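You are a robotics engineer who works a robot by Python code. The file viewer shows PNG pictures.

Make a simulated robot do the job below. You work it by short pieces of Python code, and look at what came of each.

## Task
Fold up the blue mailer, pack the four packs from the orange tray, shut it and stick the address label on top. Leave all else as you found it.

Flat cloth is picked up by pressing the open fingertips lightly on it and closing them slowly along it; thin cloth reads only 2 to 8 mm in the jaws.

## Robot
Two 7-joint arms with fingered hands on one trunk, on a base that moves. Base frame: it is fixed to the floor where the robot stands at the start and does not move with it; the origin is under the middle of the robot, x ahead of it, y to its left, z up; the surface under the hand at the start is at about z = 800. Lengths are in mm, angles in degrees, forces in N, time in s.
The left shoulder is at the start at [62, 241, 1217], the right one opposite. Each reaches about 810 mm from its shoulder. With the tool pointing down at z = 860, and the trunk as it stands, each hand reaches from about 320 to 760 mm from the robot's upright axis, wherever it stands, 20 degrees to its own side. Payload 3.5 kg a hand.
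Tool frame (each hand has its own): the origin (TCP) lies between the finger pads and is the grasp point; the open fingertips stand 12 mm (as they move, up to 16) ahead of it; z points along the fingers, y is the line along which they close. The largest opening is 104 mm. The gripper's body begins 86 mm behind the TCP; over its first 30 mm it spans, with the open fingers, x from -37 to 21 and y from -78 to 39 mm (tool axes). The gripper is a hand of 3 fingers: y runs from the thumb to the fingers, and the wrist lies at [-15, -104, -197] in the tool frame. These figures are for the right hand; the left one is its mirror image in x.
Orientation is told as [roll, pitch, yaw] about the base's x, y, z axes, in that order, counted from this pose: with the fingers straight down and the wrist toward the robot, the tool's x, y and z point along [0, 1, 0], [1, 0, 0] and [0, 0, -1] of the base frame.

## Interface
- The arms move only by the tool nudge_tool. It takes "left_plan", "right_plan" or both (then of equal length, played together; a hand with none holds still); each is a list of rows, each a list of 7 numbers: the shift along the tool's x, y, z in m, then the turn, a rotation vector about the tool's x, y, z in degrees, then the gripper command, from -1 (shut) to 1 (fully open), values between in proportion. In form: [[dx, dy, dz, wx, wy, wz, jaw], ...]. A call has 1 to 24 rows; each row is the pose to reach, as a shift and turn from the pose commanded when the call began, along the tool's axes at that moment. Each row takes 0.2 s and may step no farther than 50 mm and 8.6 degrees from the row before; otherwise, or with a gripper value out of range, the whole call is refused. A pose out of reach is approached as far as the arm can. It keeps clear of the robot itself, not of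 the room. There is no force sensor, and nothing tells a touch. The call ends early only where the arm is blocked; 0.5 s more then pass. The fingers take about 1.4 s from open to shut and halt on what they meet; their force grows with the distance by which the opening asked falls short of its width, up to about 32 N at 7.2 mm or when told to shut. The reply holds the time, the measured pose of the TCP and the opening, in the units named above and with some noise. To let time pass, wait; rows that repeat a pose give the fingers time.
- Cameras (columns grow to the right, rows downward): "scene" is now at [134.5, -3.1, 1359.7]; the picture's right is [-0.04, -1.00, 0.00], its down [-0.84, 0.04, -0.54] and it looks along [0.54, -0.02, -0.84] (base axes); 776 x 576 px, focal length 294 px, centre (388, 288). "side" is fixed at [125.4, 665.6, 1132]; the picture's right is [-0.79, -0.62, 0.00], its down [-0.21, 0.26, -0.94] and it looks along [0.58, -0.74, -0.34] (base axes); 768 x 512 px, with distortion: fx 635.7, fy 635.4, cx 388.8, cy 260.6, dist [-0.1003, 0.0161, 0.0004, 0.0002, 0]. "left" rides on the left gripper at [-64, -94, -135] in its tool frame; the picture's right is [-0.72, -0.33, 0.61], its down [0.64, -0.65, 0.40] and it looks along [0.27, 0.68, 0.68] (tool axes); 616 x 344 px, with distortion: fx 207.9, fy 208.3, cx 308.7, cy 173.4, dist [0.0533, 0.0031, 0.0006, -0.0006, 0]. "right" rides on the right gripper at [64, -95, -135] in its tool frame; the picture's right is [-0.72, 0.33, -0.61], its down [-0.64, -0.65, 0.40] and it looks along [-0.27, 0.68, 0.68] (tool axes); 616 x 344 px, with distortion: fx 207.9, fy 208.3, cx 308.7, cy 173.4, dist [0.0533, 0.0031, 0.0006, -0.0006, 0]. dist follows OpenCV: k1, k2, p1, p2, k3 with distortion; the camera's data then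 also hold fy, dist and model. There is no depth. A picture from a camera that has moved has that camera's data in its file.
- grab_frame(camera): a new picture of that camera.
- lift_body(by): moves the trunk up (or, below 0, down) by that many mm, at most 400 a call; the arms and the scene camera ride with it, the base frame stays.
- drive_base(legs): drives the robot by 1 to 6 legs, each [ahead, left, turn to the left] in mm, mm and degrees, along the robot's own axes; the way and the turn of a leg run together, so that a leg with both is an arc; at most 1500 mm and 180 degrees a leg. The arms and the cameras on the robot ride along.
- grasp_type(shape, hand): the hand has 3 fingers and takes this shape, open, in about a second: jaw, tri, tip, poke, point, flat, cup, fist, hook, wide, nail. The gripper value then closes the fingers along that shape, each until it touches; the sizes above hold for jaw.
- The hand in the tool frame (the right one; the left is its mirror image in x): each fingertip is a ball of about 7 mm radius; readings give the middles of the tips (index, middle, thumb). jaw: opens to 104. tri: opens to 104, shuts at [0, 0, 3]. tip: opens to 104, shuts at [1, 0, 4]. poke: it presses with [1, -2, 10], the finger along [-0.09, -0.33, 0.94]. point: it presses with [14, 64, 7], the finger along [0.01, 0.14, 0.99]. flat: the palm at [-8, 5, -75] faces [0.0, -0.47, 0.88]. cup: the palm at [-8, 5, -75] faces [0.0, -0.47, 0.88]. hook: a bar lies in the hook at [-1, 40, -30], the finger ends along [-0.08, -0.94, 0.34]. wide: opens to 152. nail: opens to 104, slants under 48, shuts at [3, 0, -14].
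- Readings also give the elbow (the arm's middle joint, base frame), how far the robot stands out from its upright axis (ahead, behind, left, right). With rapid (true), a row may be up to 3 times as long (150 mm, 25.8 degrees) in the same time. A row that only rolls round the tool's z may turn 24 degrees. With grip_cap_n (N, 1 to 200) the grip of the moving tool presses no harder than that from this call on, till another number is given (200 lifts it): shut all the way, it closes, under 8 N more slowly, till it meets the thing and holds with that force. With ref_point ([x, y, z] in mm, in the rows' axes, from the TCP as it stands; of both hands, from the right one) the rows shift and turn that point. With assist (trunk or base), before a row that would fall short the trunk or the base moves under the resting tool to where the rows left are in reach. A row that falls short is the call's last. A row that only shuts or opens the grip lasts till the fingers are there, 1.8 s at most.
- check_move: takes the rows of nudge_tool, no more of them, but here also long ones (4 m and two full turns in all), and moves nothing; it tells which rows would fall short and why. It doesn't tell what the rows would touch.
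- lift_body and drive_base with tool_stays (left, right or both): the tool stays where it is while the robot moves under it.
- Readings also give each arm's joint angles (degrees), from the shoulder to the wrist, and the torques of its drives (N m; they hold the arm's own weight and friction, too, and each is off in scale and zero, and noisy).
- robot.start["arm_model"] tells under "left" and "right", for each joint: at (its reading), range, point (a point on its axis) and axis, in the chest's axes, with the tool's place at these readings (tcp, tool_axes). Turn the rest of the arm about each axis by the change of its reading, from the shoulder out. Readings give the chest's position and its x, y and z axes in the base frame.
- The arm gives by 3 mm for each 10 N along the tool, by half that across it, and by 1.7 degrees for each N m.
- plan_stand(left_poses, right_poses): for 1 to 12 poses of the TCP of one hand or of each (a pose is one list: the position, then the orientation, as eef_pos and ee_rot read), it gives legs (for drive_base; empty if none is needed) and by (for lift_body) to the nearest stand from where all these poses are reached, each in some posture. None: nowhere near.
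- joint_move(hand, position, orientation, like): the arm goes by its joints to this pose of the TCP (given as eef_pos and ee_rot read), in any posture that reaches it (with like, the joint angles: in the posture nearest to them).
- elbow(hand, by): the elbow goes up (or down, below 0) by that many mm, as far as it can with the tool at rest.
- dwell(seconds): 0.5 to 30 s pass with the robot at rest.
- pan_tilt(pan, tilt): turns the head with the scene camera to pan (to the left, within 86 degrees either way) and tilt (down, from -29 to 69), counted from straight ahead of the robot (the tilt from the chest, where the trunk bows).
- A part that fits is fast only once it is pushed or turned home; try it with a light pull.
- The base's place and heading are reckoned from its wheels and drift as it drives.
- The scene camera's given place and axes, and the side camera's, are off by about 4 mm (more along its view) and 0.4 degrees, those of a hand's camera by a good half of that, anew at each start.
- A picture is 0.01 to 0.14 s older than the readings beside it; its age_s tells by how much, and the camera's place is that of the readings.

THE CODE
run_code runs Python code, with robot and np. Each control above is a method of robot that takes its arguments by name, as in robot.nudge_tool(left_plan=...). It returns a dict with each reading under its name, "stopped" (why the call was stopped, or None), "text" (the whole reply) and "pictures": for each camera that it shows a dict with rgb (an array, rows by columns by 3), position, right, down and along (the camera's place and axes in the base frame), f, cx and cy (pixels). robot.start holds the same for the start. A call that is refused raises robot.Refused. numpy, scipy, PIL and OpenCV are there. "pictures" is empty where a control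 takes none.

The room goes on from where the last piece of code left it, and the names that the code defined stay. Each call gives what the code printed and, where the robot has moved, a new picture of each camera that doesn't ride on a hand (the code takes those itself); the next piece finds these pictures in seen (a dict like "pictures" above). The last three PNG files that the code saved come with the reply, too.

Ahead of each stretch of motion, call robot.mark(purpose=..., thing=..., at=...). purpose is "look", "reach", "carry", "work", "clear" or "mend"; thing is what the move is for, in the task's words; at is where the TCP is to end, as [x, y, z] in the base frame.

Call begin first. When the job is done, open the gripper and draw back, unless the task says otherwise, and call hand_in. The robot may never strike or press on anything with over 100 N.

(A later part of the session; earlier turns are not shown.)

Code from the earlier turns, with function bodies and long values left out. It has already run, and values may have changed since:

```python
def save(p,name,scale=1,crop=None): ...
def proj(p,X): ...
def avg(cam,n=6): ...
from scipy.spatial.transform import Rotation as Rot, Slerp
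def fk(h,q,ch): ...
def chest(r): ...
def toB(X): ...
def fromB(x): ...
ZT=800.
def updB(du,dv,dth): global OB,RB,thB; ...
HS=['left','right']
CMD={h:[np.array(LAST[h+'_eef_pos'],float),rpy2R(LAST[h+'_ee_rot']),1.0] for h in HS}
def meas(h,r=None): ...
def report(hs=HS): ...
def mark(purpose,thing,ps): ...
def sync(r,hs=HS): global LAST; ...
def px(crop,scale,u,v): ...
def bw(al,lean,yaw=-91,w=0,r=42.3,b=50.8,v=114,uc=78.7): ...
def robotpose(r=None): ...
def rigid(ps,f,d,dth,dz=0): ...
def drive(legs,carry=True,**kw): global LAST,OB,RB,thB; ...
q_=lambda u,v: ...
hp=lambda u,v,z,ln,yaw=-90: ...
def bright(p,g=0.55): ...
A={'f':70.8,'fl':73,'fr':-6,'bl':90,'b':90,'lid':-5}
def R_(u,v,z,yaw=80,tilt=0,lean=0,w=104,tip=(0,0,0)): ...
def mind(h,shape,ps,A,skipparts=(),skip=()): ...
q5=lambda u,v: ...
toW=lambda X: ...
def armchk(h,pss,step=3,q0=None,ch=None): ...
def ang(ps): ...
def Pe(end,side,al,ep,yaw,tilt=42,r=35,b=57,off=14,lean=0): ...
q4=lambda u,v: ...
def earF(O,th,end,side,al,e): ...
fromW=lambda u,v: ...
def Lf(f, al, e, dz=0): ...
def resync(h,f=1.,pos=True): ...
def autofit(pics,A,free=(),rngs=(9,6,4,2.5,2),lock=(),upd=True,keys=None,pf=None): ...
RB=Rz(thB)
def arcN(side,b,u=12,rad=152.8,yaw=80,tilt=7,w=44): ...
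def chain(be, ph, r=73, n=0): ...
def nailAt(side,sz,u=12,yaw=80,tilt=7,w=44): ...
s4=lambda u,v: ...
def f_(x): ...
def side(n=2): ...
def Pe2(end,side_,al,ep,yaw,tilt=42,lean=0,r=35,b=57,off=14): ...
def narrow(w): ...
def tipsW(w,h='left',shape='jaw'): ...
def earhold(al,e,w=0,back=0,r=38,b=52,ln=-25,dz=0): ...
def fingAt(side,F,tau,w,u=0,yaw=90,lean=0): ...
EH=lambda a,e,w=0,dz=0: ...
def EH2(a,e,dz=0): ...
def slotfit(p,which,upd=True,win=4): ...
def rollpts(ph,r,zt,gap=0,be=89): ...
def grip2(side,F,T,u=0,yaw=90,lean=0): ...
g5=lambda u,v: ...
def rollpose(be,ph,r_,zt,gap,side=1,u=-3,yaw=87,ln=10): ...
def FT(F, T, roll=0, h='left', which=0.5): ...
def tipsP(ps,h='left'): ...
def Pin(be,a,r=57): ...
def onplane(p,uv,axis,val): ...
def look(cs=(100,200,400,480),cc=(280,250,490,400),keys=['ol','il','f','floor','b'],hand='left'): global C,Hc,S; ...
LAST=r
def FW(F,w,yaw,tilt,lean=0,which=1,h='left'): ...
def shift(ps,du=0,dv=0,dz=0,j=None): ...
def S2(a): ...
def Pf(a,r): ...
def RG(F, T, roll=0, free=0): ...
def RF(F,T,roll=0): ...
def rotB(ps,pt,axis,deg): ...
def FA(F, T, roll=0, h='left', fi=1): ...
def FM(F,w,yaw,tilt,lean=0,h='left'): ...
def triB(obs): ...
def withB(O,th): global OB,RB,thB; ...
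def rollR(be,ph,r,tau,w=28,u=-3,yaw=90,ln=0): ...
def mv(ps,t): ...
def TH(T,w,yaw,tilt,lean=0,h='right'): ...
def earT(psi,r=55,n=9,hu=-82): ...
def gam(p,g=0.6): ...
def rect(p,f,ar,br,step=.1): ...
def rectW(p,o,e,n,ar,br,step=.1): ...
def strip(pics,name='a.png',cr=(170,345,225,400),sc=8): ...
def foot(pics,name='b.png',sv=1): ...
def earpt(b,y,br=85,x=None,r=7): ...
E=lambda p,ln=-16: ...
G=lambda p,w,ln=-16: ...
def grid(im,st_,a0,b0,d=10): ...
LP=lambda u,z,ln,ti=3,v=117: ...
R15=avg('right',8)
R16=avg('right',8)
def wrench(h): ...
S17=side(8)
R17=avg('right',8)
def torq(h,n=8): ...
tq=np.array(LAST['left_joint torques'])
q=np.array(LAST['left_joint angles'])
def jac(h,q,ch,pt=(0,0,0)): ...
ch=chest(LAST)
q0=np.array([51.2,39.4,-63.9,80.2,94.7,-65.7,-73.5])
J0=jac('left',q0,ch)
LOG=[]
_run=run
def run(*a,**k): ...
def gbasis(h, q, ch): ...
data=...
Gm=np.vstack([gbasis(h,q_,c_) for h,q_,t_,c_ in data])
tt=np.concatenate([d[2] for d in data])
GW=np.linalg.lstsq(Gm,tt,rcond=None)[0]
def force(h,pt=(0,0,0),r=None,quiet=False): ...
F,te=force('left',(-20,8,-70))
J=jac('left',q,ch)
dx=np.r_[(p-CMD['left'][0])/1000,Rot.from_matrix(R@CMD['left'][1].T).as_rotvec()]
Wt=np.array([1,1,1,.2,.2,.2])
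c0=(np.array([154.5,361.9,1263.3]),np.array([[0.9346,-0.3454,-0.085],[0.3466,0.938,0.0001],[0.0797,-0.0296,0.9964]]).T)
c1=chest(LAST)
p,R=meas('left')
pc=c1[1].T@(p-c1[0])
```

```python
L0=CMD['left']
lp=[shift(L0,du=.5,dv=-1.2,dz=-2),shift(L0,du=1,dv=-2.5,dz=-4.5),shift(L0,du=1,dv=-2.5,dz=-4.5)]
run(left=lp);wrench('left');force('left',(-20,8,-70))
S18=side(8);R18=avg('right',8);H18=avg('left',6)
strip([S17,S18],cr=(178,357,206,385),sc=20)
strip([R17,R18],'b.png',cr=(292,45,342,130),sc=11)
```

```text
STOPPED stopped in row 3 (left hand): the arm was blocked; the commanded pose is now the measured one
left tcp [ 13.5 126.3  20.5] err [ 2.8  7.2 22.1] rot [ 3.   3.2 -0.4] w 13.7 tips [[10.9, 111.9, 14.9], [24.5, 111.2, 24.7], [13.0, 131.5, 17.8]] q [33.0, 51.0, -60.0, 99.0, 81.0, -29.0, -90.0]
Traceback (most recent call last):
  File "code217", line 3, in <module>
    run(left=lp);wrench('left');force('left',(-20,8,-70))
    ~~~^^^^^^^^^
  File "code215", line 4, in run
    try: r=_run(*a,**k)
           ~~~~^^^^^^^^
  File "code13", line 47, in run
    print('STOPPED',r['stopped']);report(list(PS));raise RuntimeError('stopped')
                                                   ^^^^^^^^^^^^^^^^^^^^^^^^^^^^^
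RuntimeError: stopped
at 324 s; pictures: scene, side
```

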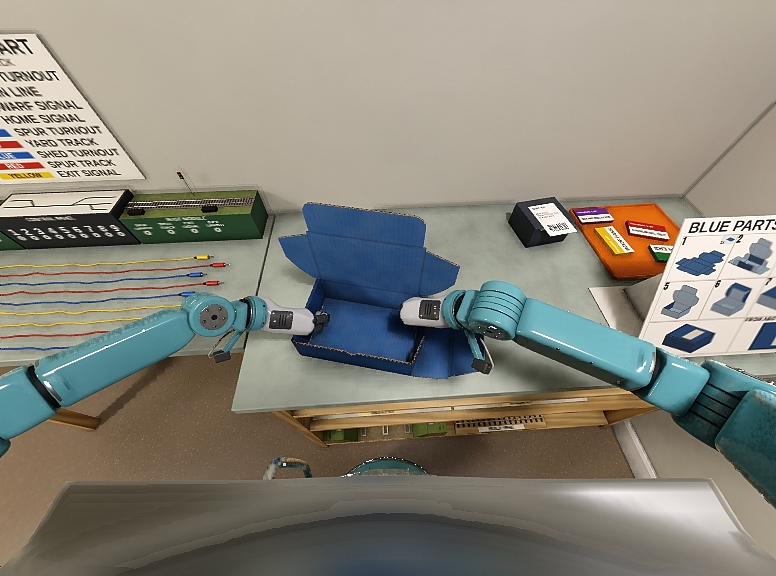

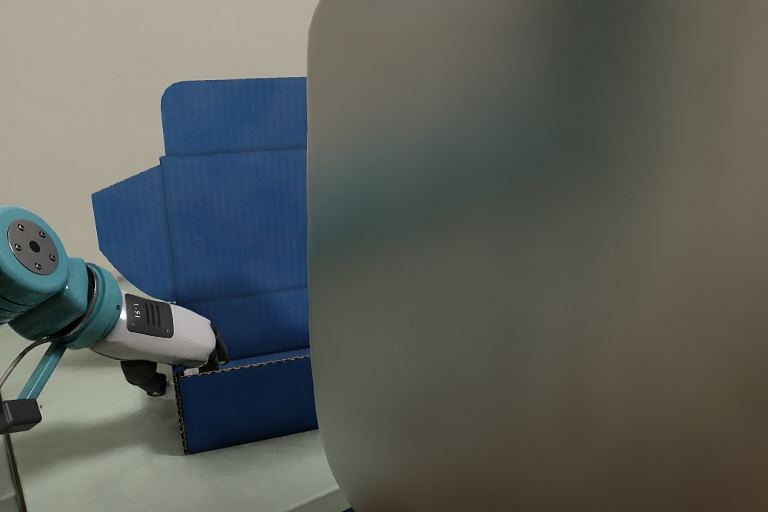

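```python
print(LAST['text'][:400])
sync(LAST,['left'])
report();force('left');force('right')
S18=side(8);R18=avg('right',8);H18=avg('left',6);C=avg('scene',4)
x=autofit([C],A,free=('b',),keys=['lid','tuck','dl','floor'],upd=False)
strip([S17,S18],cr=(172,357,200,385),sc=20)
strip([R17,R18],'b.png',cr=(292,40,342,130),sc=10);save(gam(H18),'c.png',6,(200,70,360,220))
```

```text
t: 323.6
left_eef_pos: [612.9, 379.2, 820.5]
left_ee_rot: [36.3, 0.0, -120.3]
left_grip_width: 13.7
left_shape: jaw
left_fingertips: [[-5.3, 14.4, 3.0], [11.4, 15.0, 3.2], [-2.0, -5.2, 1.9]]
left_joint angles: [32.8, 50.8, -60.0, 98.6, 81.3, -29.3, -90.2]
left_joint torques: [4.59, 5.75, 3.62, 3.25, 0.25, -0.28, -0.11]
left_elbow: [437.2, 747.5, 1082.7]
right_eef_pos: [509.8, 161.3, 855.2]
right_e
left tcp [ 13.5 126.3  20.5] err [0. 0. 0.] rot [0. 0. 0.] w 13.7 tips [[10.9, 111.9, 14.9], [24.5, 111.2, 24.7], [13.0, 131.5, 17.8]] q [33.0, 51.0, -60.0, 99.0, 81.0, -29.0, -90.0]
right tcp [  33.7 -114.    55.2] err [1.  4.  3.6] rot [ 0.6 -0.2  0.1] w 0.2 tips [[30.9, -107.7, 49.6], [45.3, -107.8, 56.7], [34.9, -120.1, 51.9]] q [38.0, 36.0, -65.0, 111.0, 32.0, -49.0, -20.0]
left F on hand [ 5. -1. -0.] res [-1.  -0.1  0.8  0.4 -0.3  0.  -0.4]
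right F on hand [ 2.  6. -4.] res [ 0.2  0.4 -0.5 -0.   0.   0.3  0.1]
auto [ 1.2  3.9 -1.4] {'b': 88.7} n 115 med 0.16
at 324 s; pictures: a.png, b.png, c.png
```

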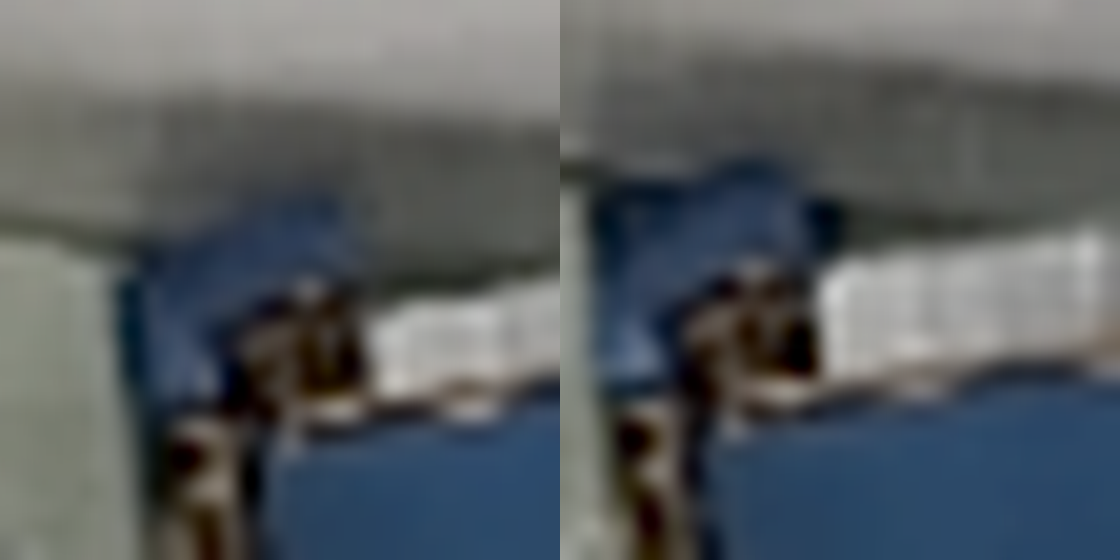

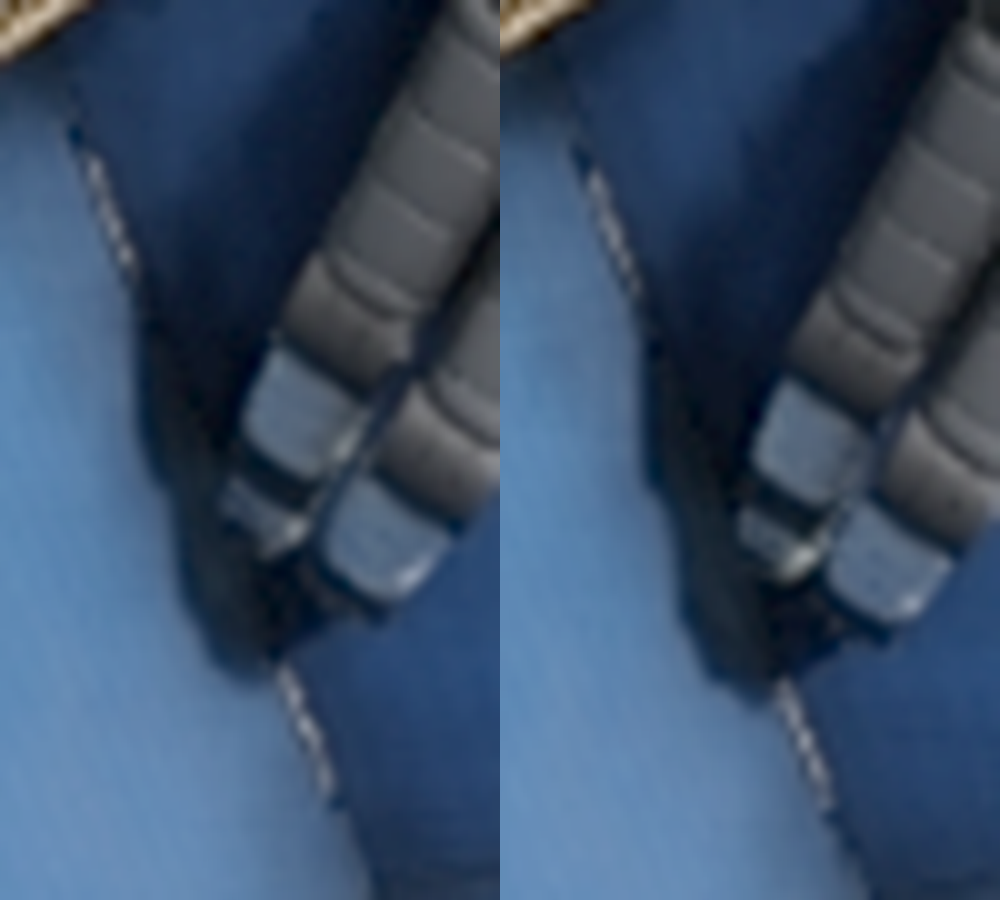

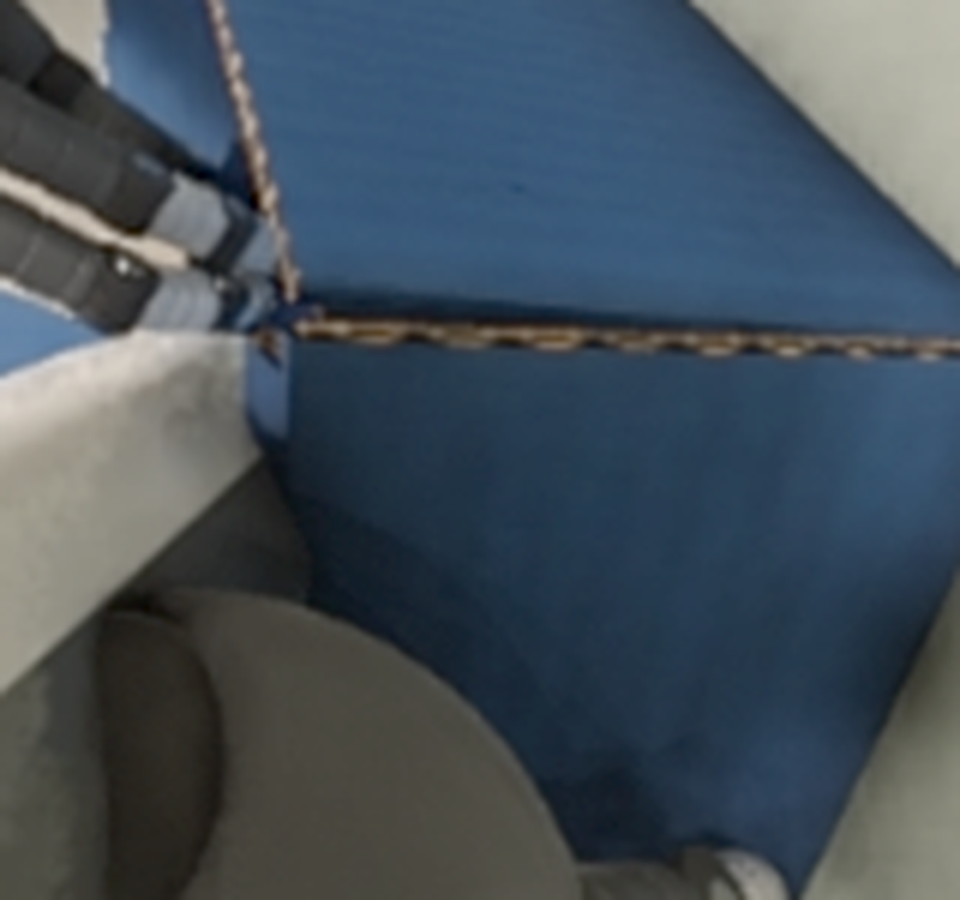

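```python
updB(1.2,3.6,-1.3)
H18=avg('left',16);R18=avg('right',16);C=avg('scene',16)
save(gam(H18),'a.png',24,(232,112,268,148))
save(gam(R18,.5),'b.png',9,(285,10,400,140))
save(gam(C,.5),'c.png',12,(283,275,353,365))
for p in (H18,R18,C): print((toB(p['position'])-[0,0,ZT]).round())
```

```text
B [540.7 279.3   0. ] -31.44
[-126.  214.   90.]
[ -81. -216.  149.]
[-282. -113.  607.]
at 324 s; pictures: a.png, b.png, c.png
```

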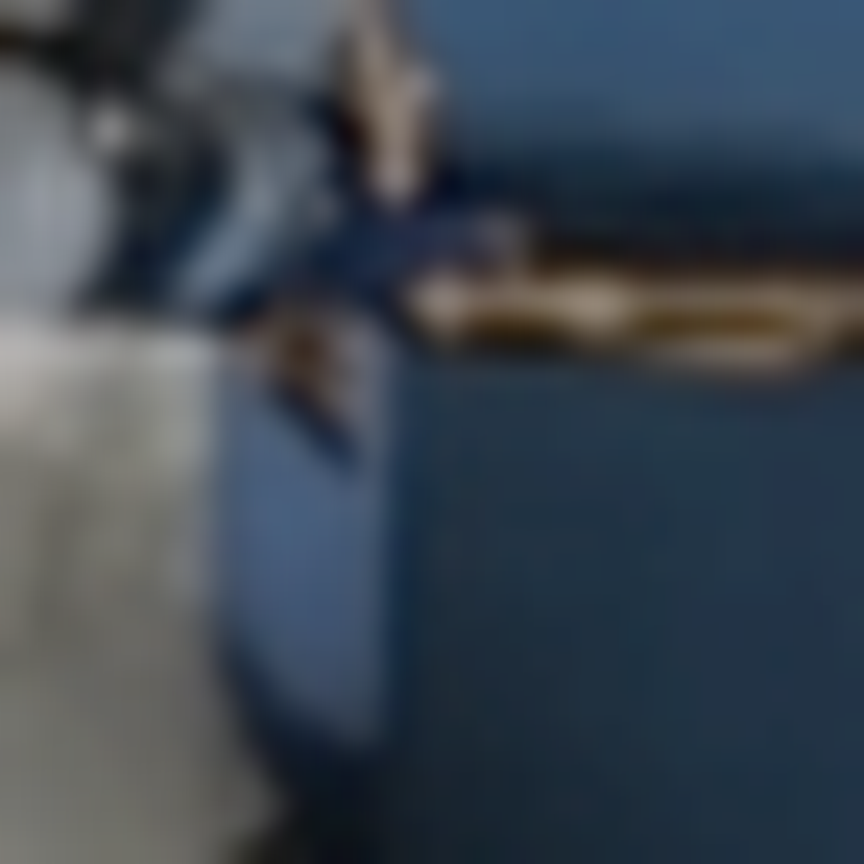

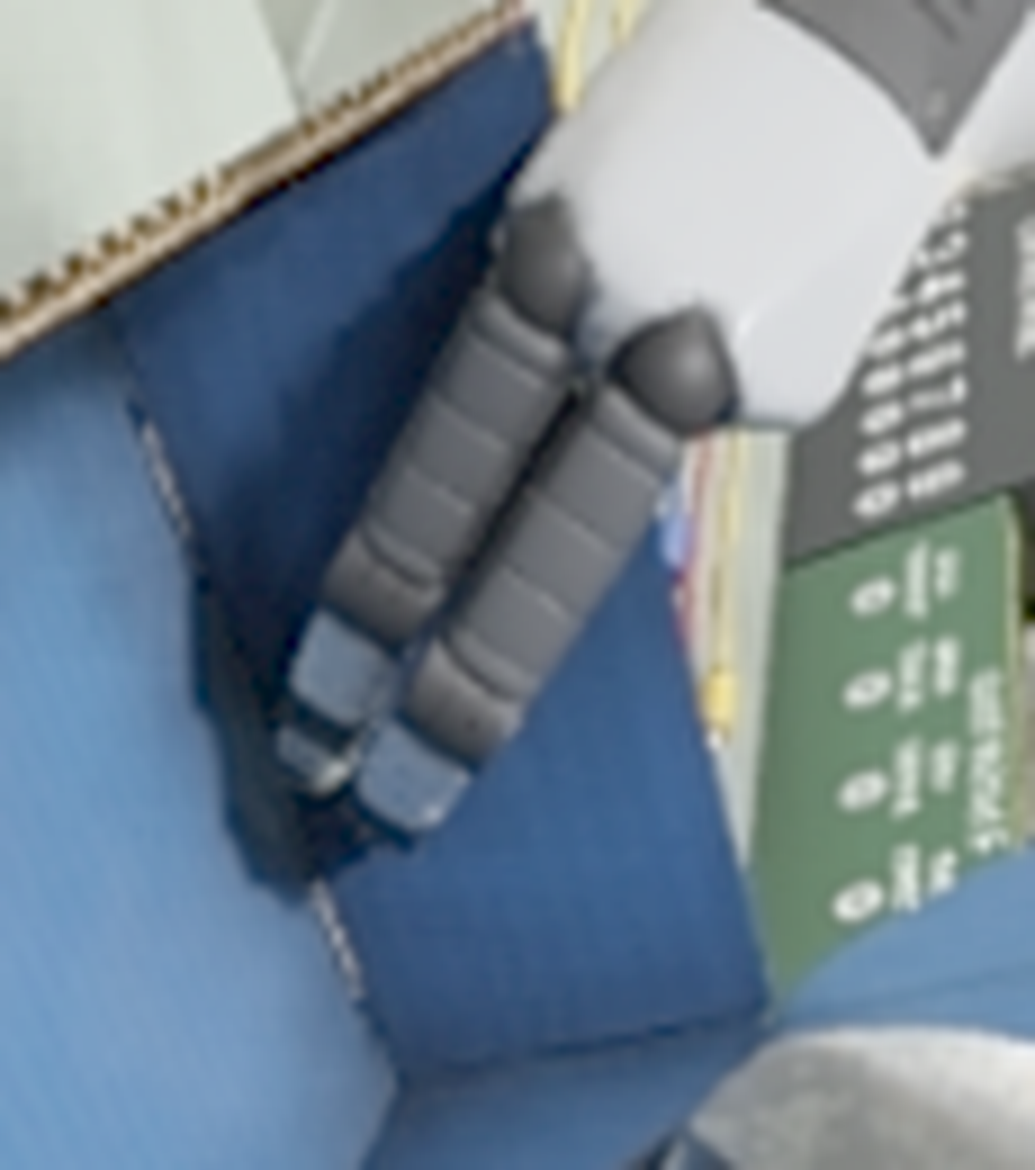

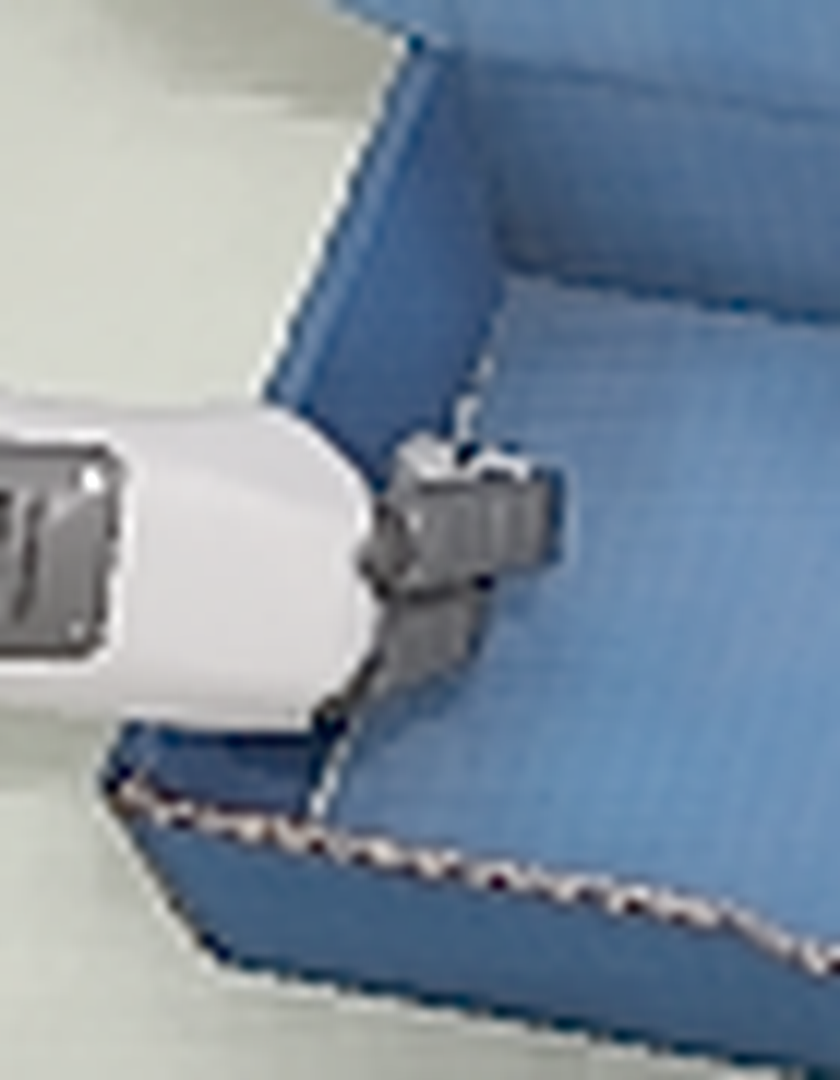

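```python
def edge_dir(p,th,L=6.4):
    a=np.array([-72.5,120.3,ZT+76.3]);b=a+L*np.array([0,-np.cos(np.radians(th)),np.sin(np.radians(th))])
    uv=proj(p,np.array([fromB(a),fromB(b)]));d=uv[1]-uv[0];return d.round(2),round(np.degrees(np.arctan2(-d[1],d[0])),1)
for th in (0,10,20,30,40): print(th,edge_dir(H18,th),edge_dir(S18,th))
S18=side(20)
save(gam(S18),'a.png',36,(172,358,196,382))
save(gam(H18,.5),'b.png',44,(237,119,257,139))
```

```text
0 (array([-1.74, -6.45]), np.float64(105.1)) (array([ 8.3 , -1.31]), np.float64(9.0))
10 (array([-3.99, -6.46]), np.float64(121.7)) (array([ 8.  , -2.52]), np.float64(17.5))
20 (array([-6.15, -6.28]), np.float64(134.4)) (array([ 7.47, -3.67]), np.float64(26.1))
30 (array([-8.15, -5.9 ]), np.float64(144.1)) (array([ 6.7, -4.7]), np.float64(35.0))
40 (array([-9.94, -5.35]), np.float64(151.7)) (array([ 5.73, -5.59]), np.float64(44.3))
at 324 s; pictures: a.png, b.png
```

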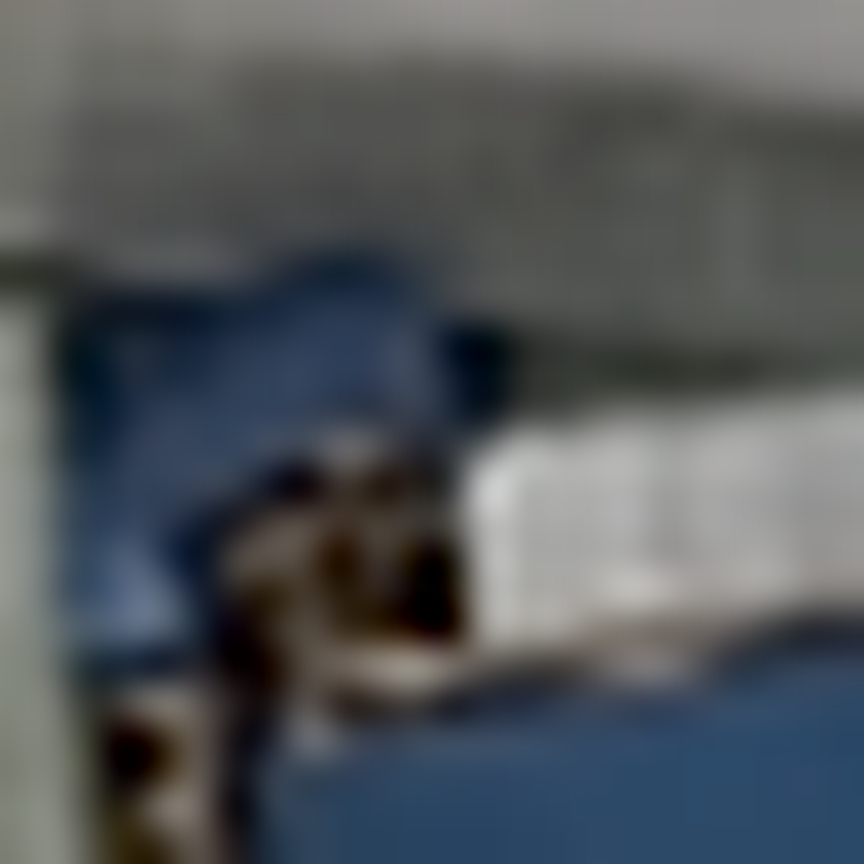

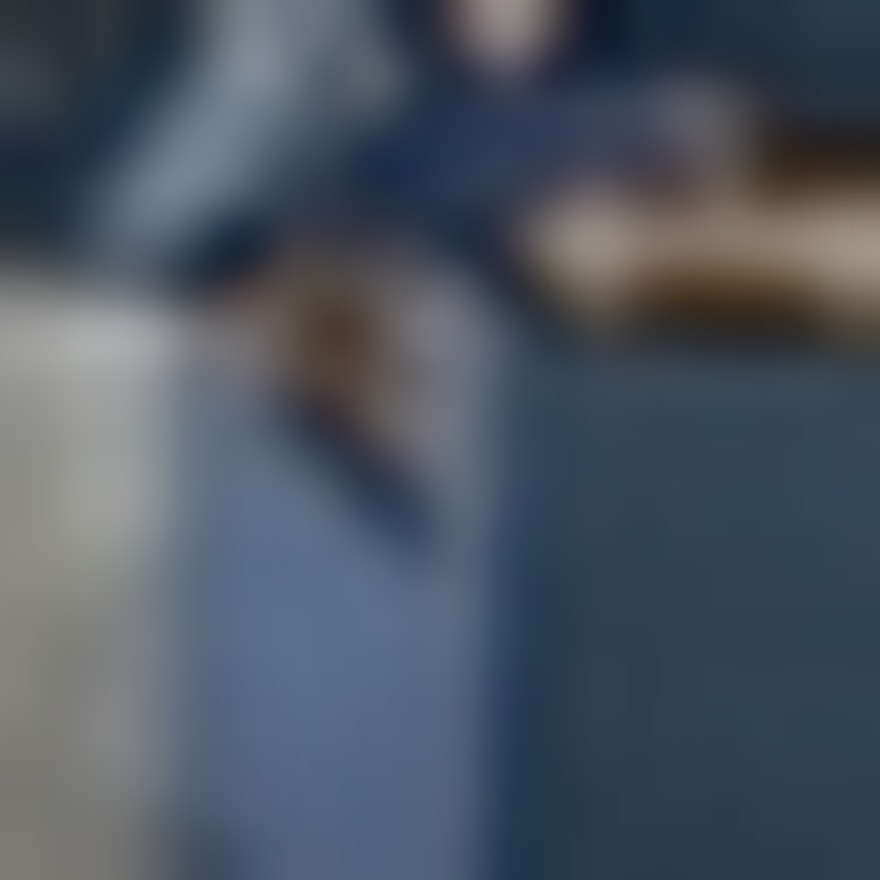

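```python
ims=[]
for nm,p in (('15',R15),('16',R16),('17',R17),('18',R18)):
    im,a,b=rect(p,lambda u,z:np.c_[u,np.full_like(u,112.),z],(-75,75),(14,-10),.125)
    g=(255*(im/255.)**.55).astype(np.uint8).copy();ims.append(g)
    for lo,hi in ((-46,-32),(34,46)):
        m=(a>lo)&(a<hi);pr=(im[:,m,0].astype(float)/255).mean(1)**2.2*1000;pb=(im[:,m,2].astype(float)/255).mean(1)**2.2*1000
        k=pr[:-40].argmax();print(nm,lo,'z',b[k].round(1),pr[max(k-40,0):k+41:6].round(1).tolist())
save(np.vstack(ims),'a.png')
```

```text
15 -46 z 3.1 [0.9, 0.8, 0.6, 1.0, 3.3, 13.3, 33.2, 37.6, 18.2, 5.2, 3.5, 7.0, 11.9, 14.1]
15 34 z 3.9 [0.9, 0.7, 0.8, 1.9, 6.8, 22.1, 46.6, 52.7, 31.4, 11.5, 5.5, 6.8, 11.6, 15.5]
16 -46 z 2.4 [0.6, 0.5, 0.4, 0.6, 2.0, 8.3, 21.3, 25.1, 13.7, 6.2, 6.7, 11.2, 14.2, 14.3]
16 34 z 3.1 [1.0, 0.8, 0.8, 1.5, 5.1, 18.1, 40.2, 46.9, 28.7, 11.9, 7.4, 9.6, 13.5, 15.4]
17 -46 z 0.5 [0.4, 0.3, 0.2, 0.4, 1.5, 6.7, 16.1, 18.2, 11.4, 8.0, 10.2, 13.5, 14.6, 14.2]
17 34 z 1.2 [0.9, 0.7, 0.7, 1.6, 5.8, 19.9, 42.5, 49.6, 33.3, 17.1, 11.9, 12.8, 14.6, 15.2]
18 -46 z 2.0 [0.6, 0.5, 0.4, 0.5, 1.7, 6.9, 16.8, 19.1, 11.9, 7.9, 9.6, 13.1, 14.2, 13.6]
18 34 z 2.0 [1.0, 0.8, 0.9, 1.9, 6.8, 22.0, 43.8, 47.4, 30.2, 15.6, 11.0, 11.0, 11.6, 11.9]
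at 324 s; pictures: a.png
```

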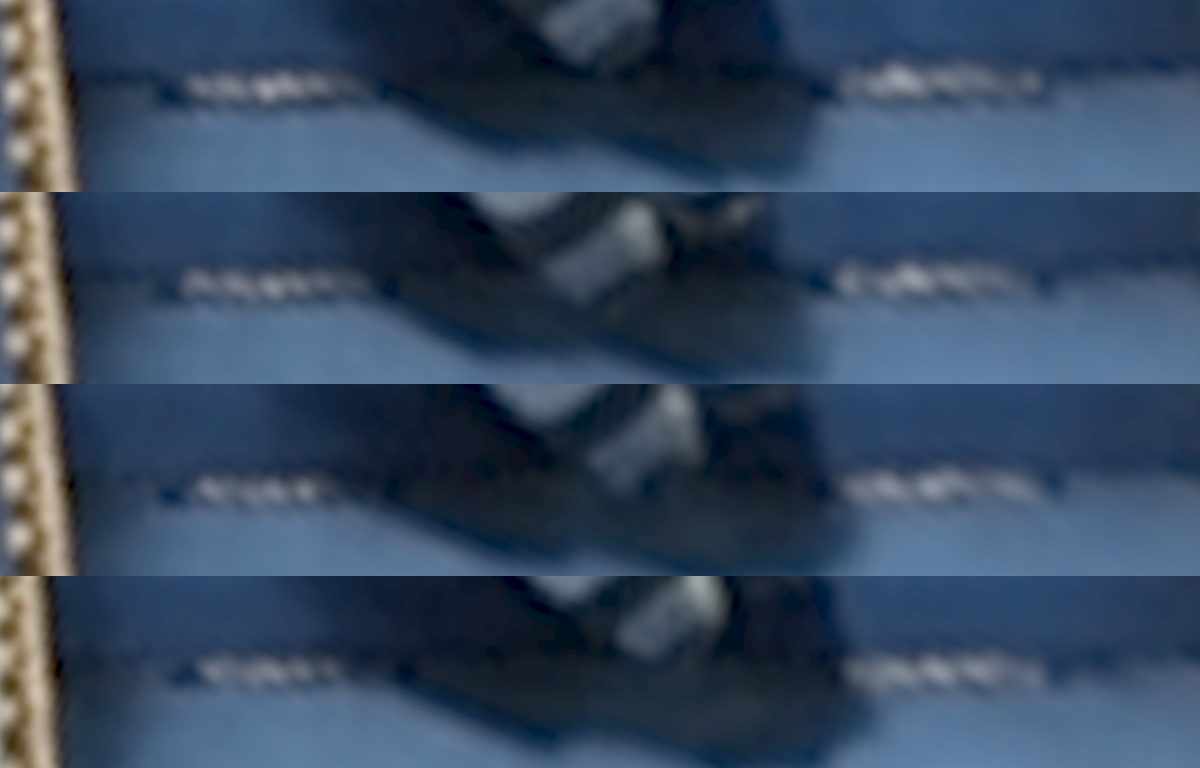

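```python
def tabs(pics,name='a.png',sv=1):
    ims=[]
    for p in pics:
        im,a,b=rect(p,lambda u,z:np.c_[u,np.full_like(u,sv*112.),z],(-75,75),(14,-10),.125)
        ims.append((255*(im/255.)**.55).astype(np.uint8))
        m=(a>34)&(a<46);pr=(im[:,m,0].astype(float)/255).mean(1)**2.2*1000
        k=pr[:-40].argmax();print('z',b[k].round(1),pr[max(k-40,0):k+41:6].round(1).tolist())
    save(np.vstack(ims),name)
L0=CMD['left'];c=toB(L0[0])-[0,0,ZT]
lp=[shift(rotB(L0,c,(0,1,0),-a),du=du,dv=dv,dz=dz) for a,du,dv,dz in ((.5,.3,-.2,-3),(1,.8,-.5,-8),(1.5,1.2,-1,-12))]
mark('work','left side wall of the mailer',lp)
run(left=lp);force('left',(-20,8,-70))
S19=side(6);R19=avg('right',8)
run(left=[CMD['left']]*4,grip_cap_n=200);force('left',(-20,8,-70))
S20=side(6);R20=avg('right',8)
tabs([R18,R19,R20]);strip([S18,S19,S20],'b.png',cr=(172,357,200,385),sc=16)
```

```text
["left joints allow a turn about the tool's z of: [210.0, -170.0]"]
t 324.9
left tcp [  9.4 119.2  19.2] err [-1.3 -2.7 10.7] rot [-0.6  0.1  0.1] w 14.7 tips [[5.9, 106.0, 14.0], [20.3, 105.5, 23.3], [8.9, 126.0, 16.1]] q [32.0, 50.0, -60.0, 98.0, 83.0, -27.0, -93.0]
right tcp [  34.2 -118.9   55.6] err [-0.   1.9  4. ] rot [ 0.6 -0.3  0. ] w 0.2 tips [[31.3, -112.7, 50.0], [45.7, -112.5, 57.1], [35.6, -125.0, 52.3]] q [38.0, 36.0, -65.0, 111.0, 32.0, -48.0, -20.0]
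left F on hand [-3. -2. 30.] res [ 0.6 -0.1 -0.3  0.2 -0.3 -0.3  0. ]
["left joints allow a turn about the tool's z of: [210.0, -170.0]"]
t 325.8
left tcp [  9.  119.3  18.7] err [-1.7 -2.6 10.2] rot [-0.4  0.5  0.1] w 11.0 tips [[7.4, 107.2, 14.5], [19.3, 106.7, 23.7], [9.3, 125.3, 16.5]] q [32.0, 50.0, -60.0, 98.0, 83.0, -28.0, -92.0]
right tcp [  34.1 -118.9   55.5] err [-0.2  2.   3.9] rot [ 0.6 -0.3  0. ] w 0.2 tips [[31.1, -112.7, 49.9], [45.6, -112.5, 57.0], [35.4, -125.0, 52.2]] q [38.0, 36.0, -65.0, 111.0, 32.0, -48.0, -20.0]
left F on hand [-5. -1. 31.] res [-0.1 -0.   0.2  0.3 -0.3 -0.  -0.1]
z 2.0 [1.0, 0.8, 0.9, 1.9, 6.8, 22.0, 43.8, 47.4, 30.2, 15.6, 11.0, 11.0, 11.6, 11.9]
z 1.0 [1.0, 0.8, 1.0, 2.8, 10.8, 32.5, 59.7, 64.0, 42.5, 22.2, 13.6, 11.5, 11.5, 12.4]
z 1.1 [0.8, 0.6, 0.8, 2.3, 9.0, 27.8, 53.2, 60.0, 42.1, 22.8, 13.6, 11.2, 11.3, 12.2]
at 326 s; pictures: scene, side, a.png, b.png
```

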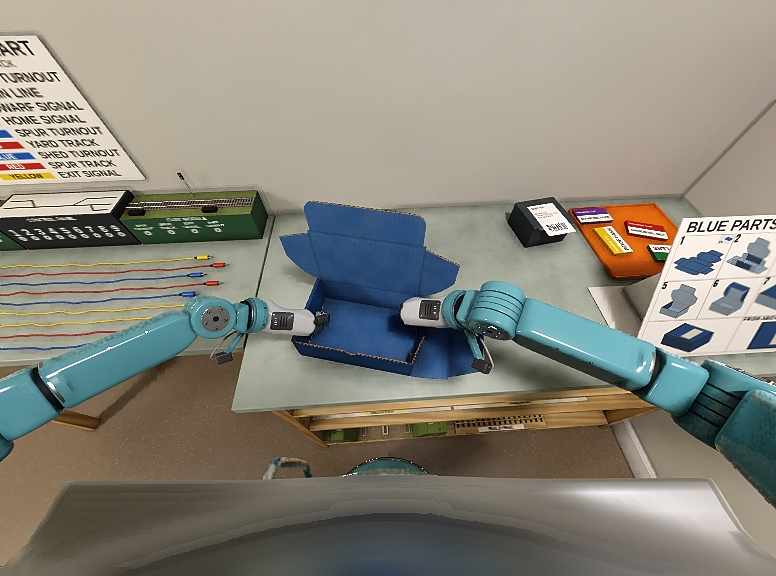

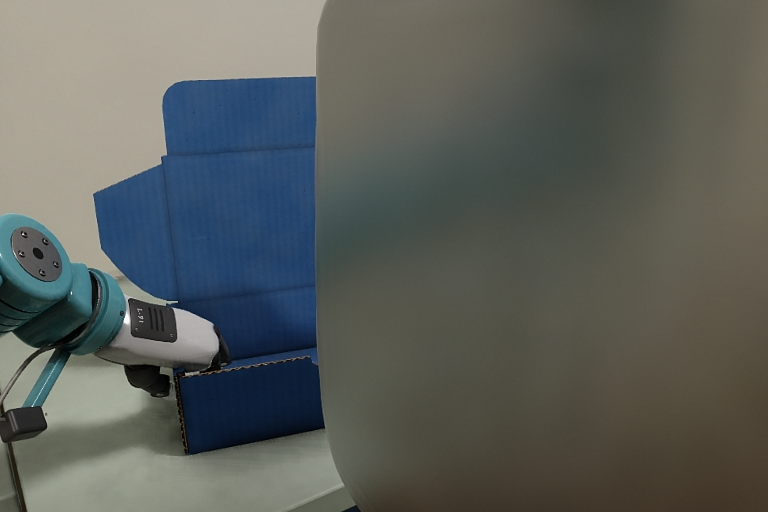

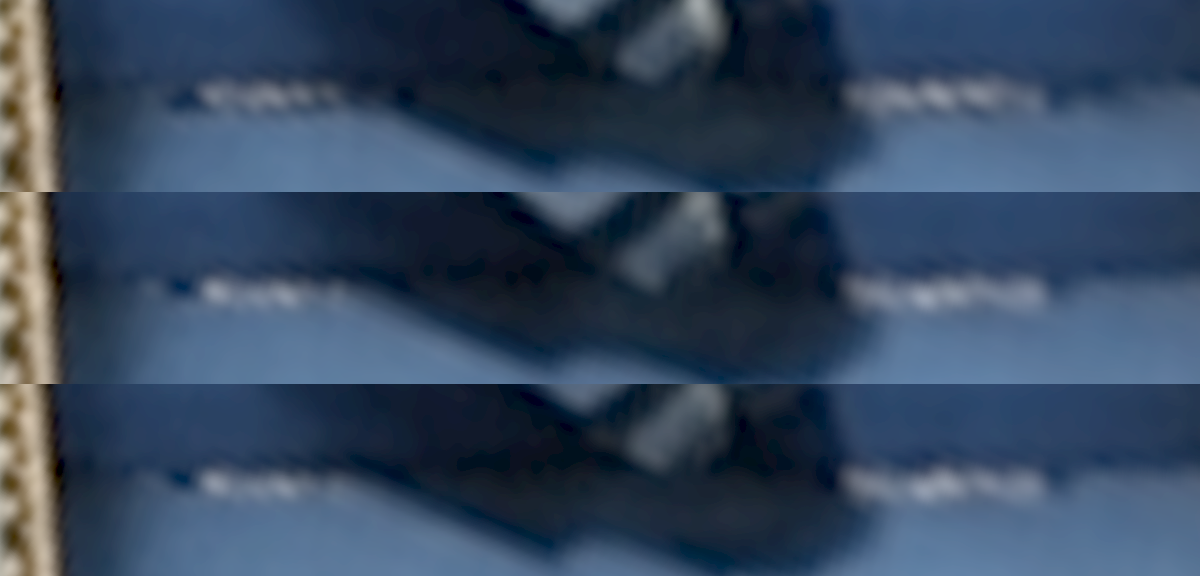

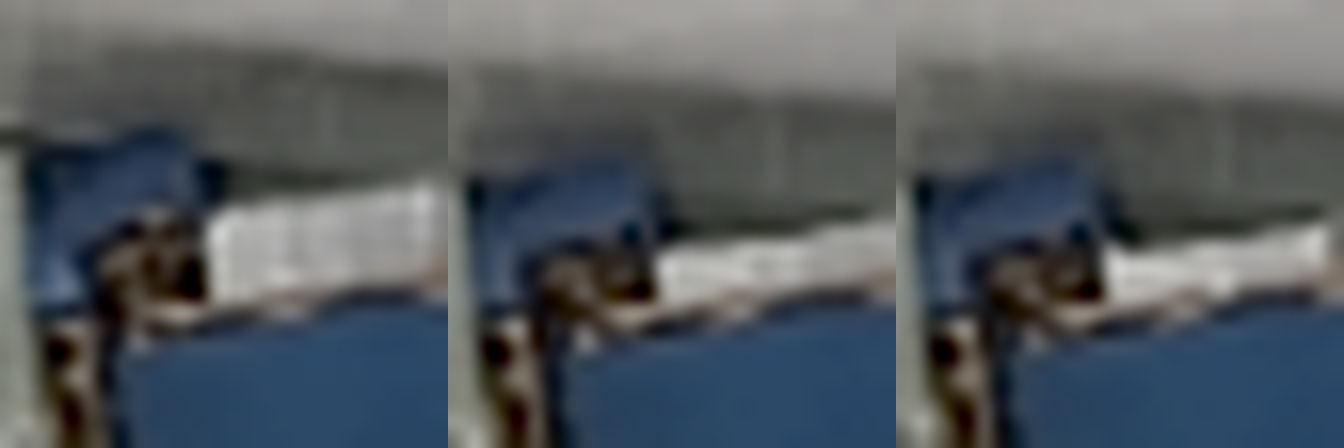

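```python
H20=avg('left',12);C20=avg('scene',16);S20=side(16);R20=avg('right',16)
strip([H18,H20],'a.png',cr=(228,105,268,150),sc=16)
strip([gam(C,.8),gam(C20,.8)],'b.png',cr=(295,295,335,352),sc=16)
strip([gam(R15,.8),gam(R18,.8),gam(R20,.8)],'c.png',cr=(308,92,340,136),sc=14)
```

```text
at 326 s; pictures: a.png, b.png, c.png
```

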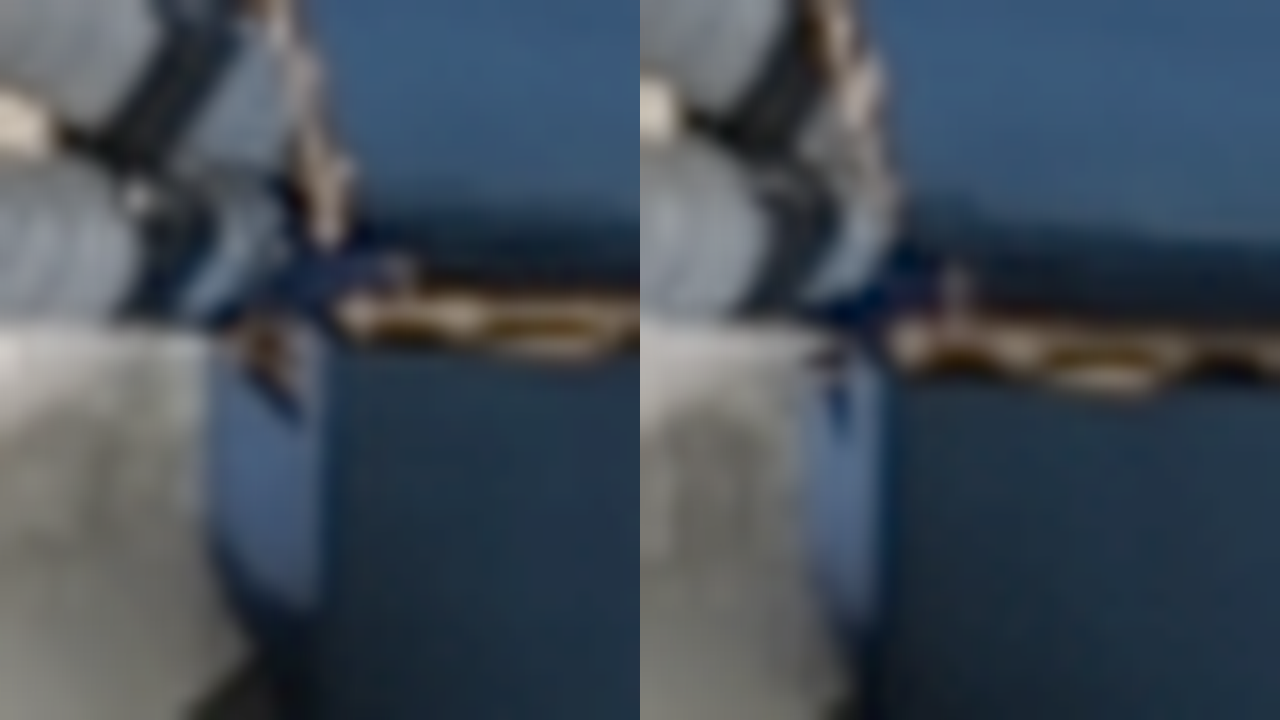

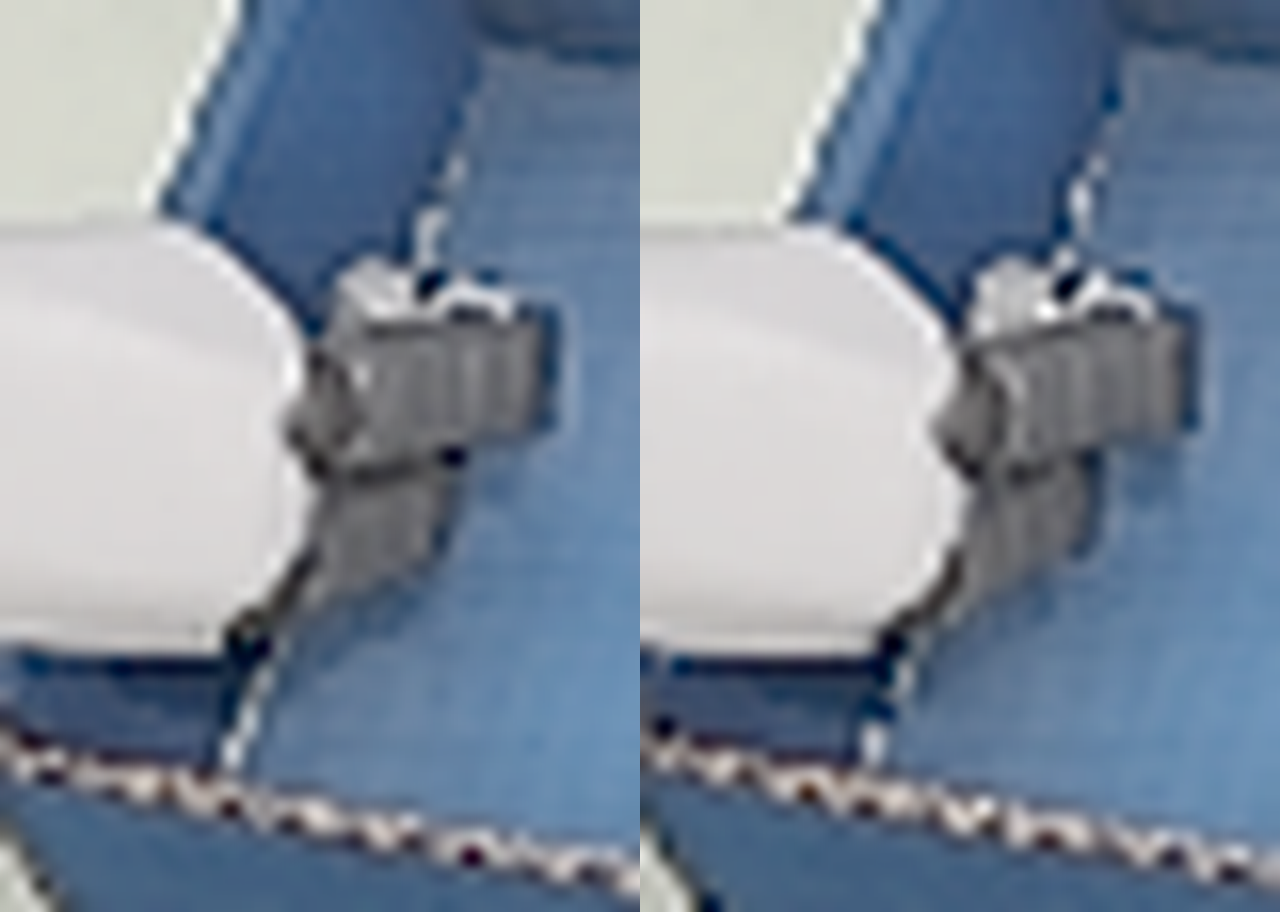

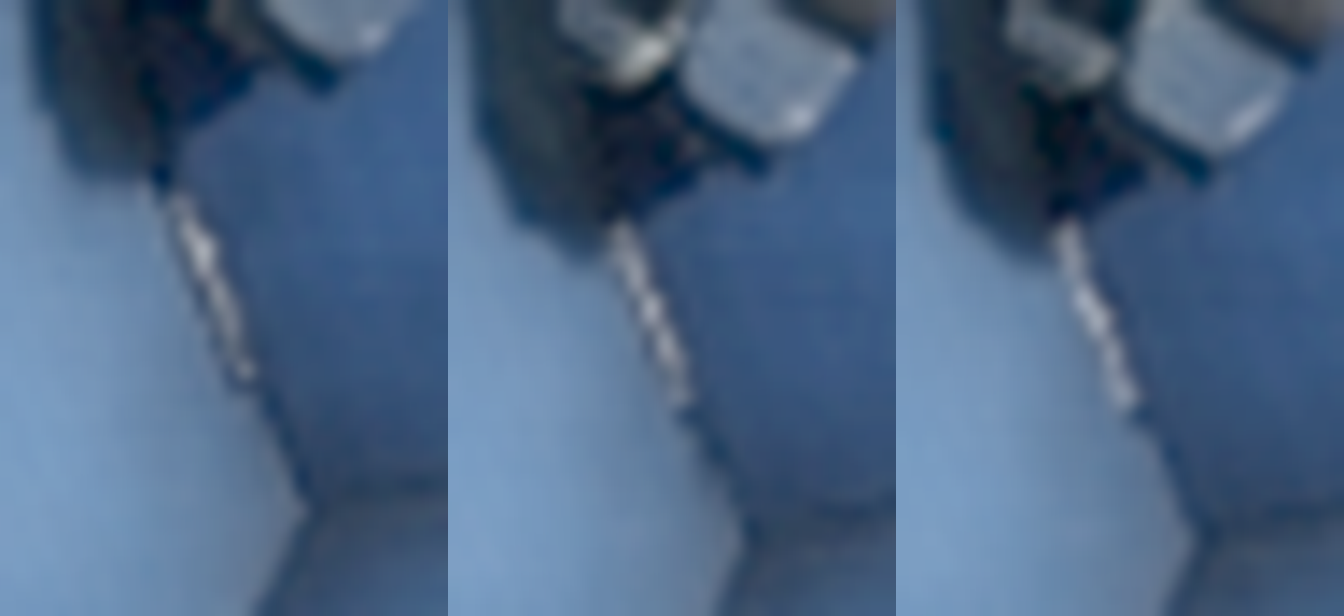

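```python
L0=CMD['left'];c=toB(L0[0])-[0,0,ZT]
lp=[shift(rotB(L0,c,(0,1,0),-a),du=du,dv=dv,dz=dz) for a,du,dv,dz in ((.7,.2,-.3,-2.5),(1.4,.4,-.7,-5),(1.4,.4,-.7,-5))]
run(left=lp);force('left',(-20,8,-70))
S21=side(8);R21=avg('right',12);H21=avg('left',8)
tabs([R18,R20,R21]);strip([S18,S20,S21],'b.png',cr=(172,357,200,385),sc=16);strip([H20,H21],'c.png',cr=(228,105,268,150),sc=16)
```

```text
STOPPED stopped in row 3 (left hand): the arm was blocked; the commanded pose is now the measured one
left tcp [ 14.3 123.9  19.7] err [ 3.2  2.6 16.2] rot [ 2.6  2.  -2. ] w 11.0 tips [[12.6, 111.4, 14.6], [23.9, 110.0, 23.8], [13.8, 129.1, 17.4]] q [34.0, 50.0, -61.0, 98.0, 79.0, -30.0, -91.0]
Traceback (most recent call last):
  File "code224", line 3, in <module>
    run(left=lp);force('left',(-20,8,-70))
    ~~~^^^^^^^^^
  File "code215", line 4, in run
    try: r=_run(*a,**k)
           ~~~~^^^^^^^^
  File "code13", line 47, in run
    print('STOPPED',r['stopped']);report(list(PS));raise RuntimeError('stopped')
                                                   ^^^^^^^^^^^^^^^^^^^^^^^^^^^^^
RuntimeError: stopped
at 327 s; pictures: scene, side
```

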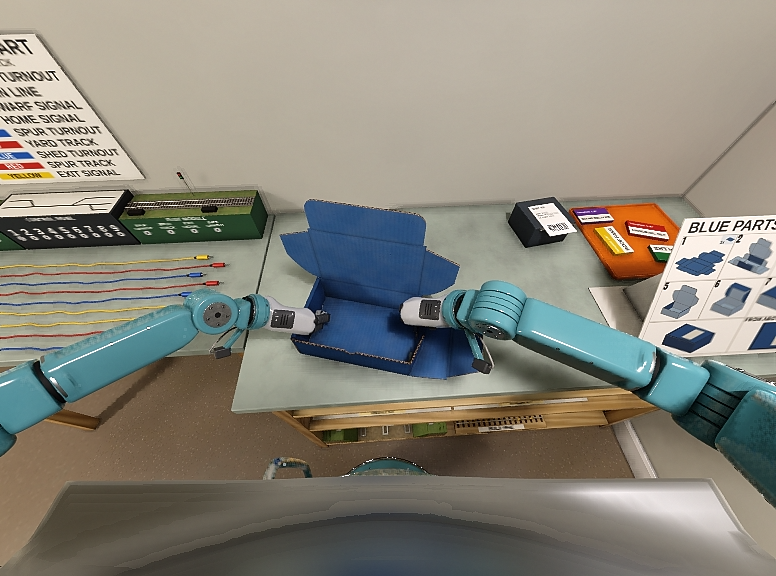

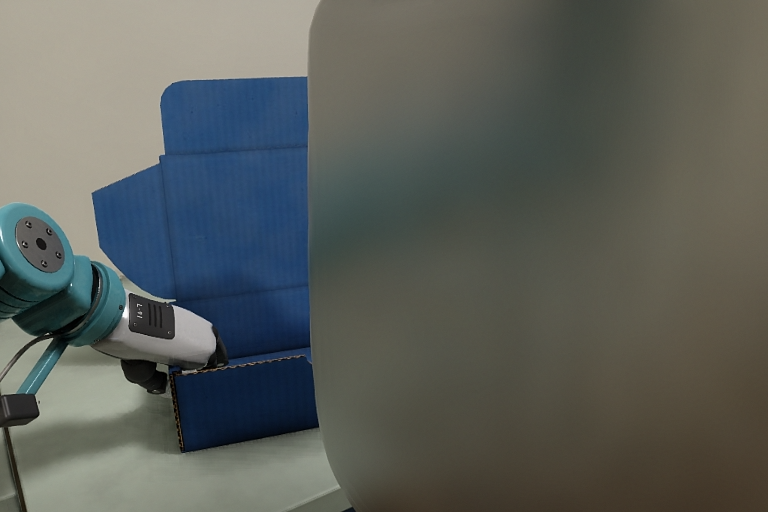

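```python
sync(LAST,['left']);force('left');force('right');report()
S21=side(10);R21=avg('right',12);H21=avg('left',8);C=avg('scene',8)
x=autofit([C],A,free=('b',),keys=['lid','tuck','dl','floor'],upd=True)
tabs([R21]);strip([S18,S20,S21],'b.png',cr=(168,357,196,385),sc=16);strip([H18,H20,H21],'c.png',cr=(228,105,268,150),sc=11)
strip([gam(R18,.8),gam(R20,.8),gam(R21,.8)],'a.png',cr=(296,50,340,140),sc=10)
```

```text
left F on hand [ 4. -0.  3.] res [-1.  -0.1  1.   0.4 -0.3  0.  -0.2]
right F on hand [2. 3. 0.] res [-0.4  0.3  0.1  0.1 -0.1  0.2 -0. ]
left tcp [ 14.3 123.9  19.7] err [0. 0. 0.] rot [0. 0. 0.] w 11.0 tips [[12.6, 111.4, 14.6], [23.9, 110.0, 23.8], [13.8, 129.1, 17.4]] q [34.0, 50.0, -61.0, 98.0, 79.0, -30.0, -91.0]
right tcp [  35.5 -117.9   56.4] err [1.2 2.9 4.8] rot [ 0.5 -0.2 -0.1] w 0.2 tips [[32.5, -111.7, 50.8], [47.8, -110.0, 57.2], [36.8, -124.0, 53.1]] q [38.0, 37.0, -65.0, 111.0, 32.0, -49.0, -19.0]
auto [ 2.4  2.1 -1. ] {'b': 88.6} n 114 med 0.15
B [543.8 279.9   0. ] -32.41
z -0.8 [0.3, 0.2, 0.4, 1.2, 4.2, 9.2, 13.0, 13.6, 12.2, 11.4, 11.7, 12.5, 13.3, 13.8]
at 327 s; pictures: b.png, c.png, a.png
```

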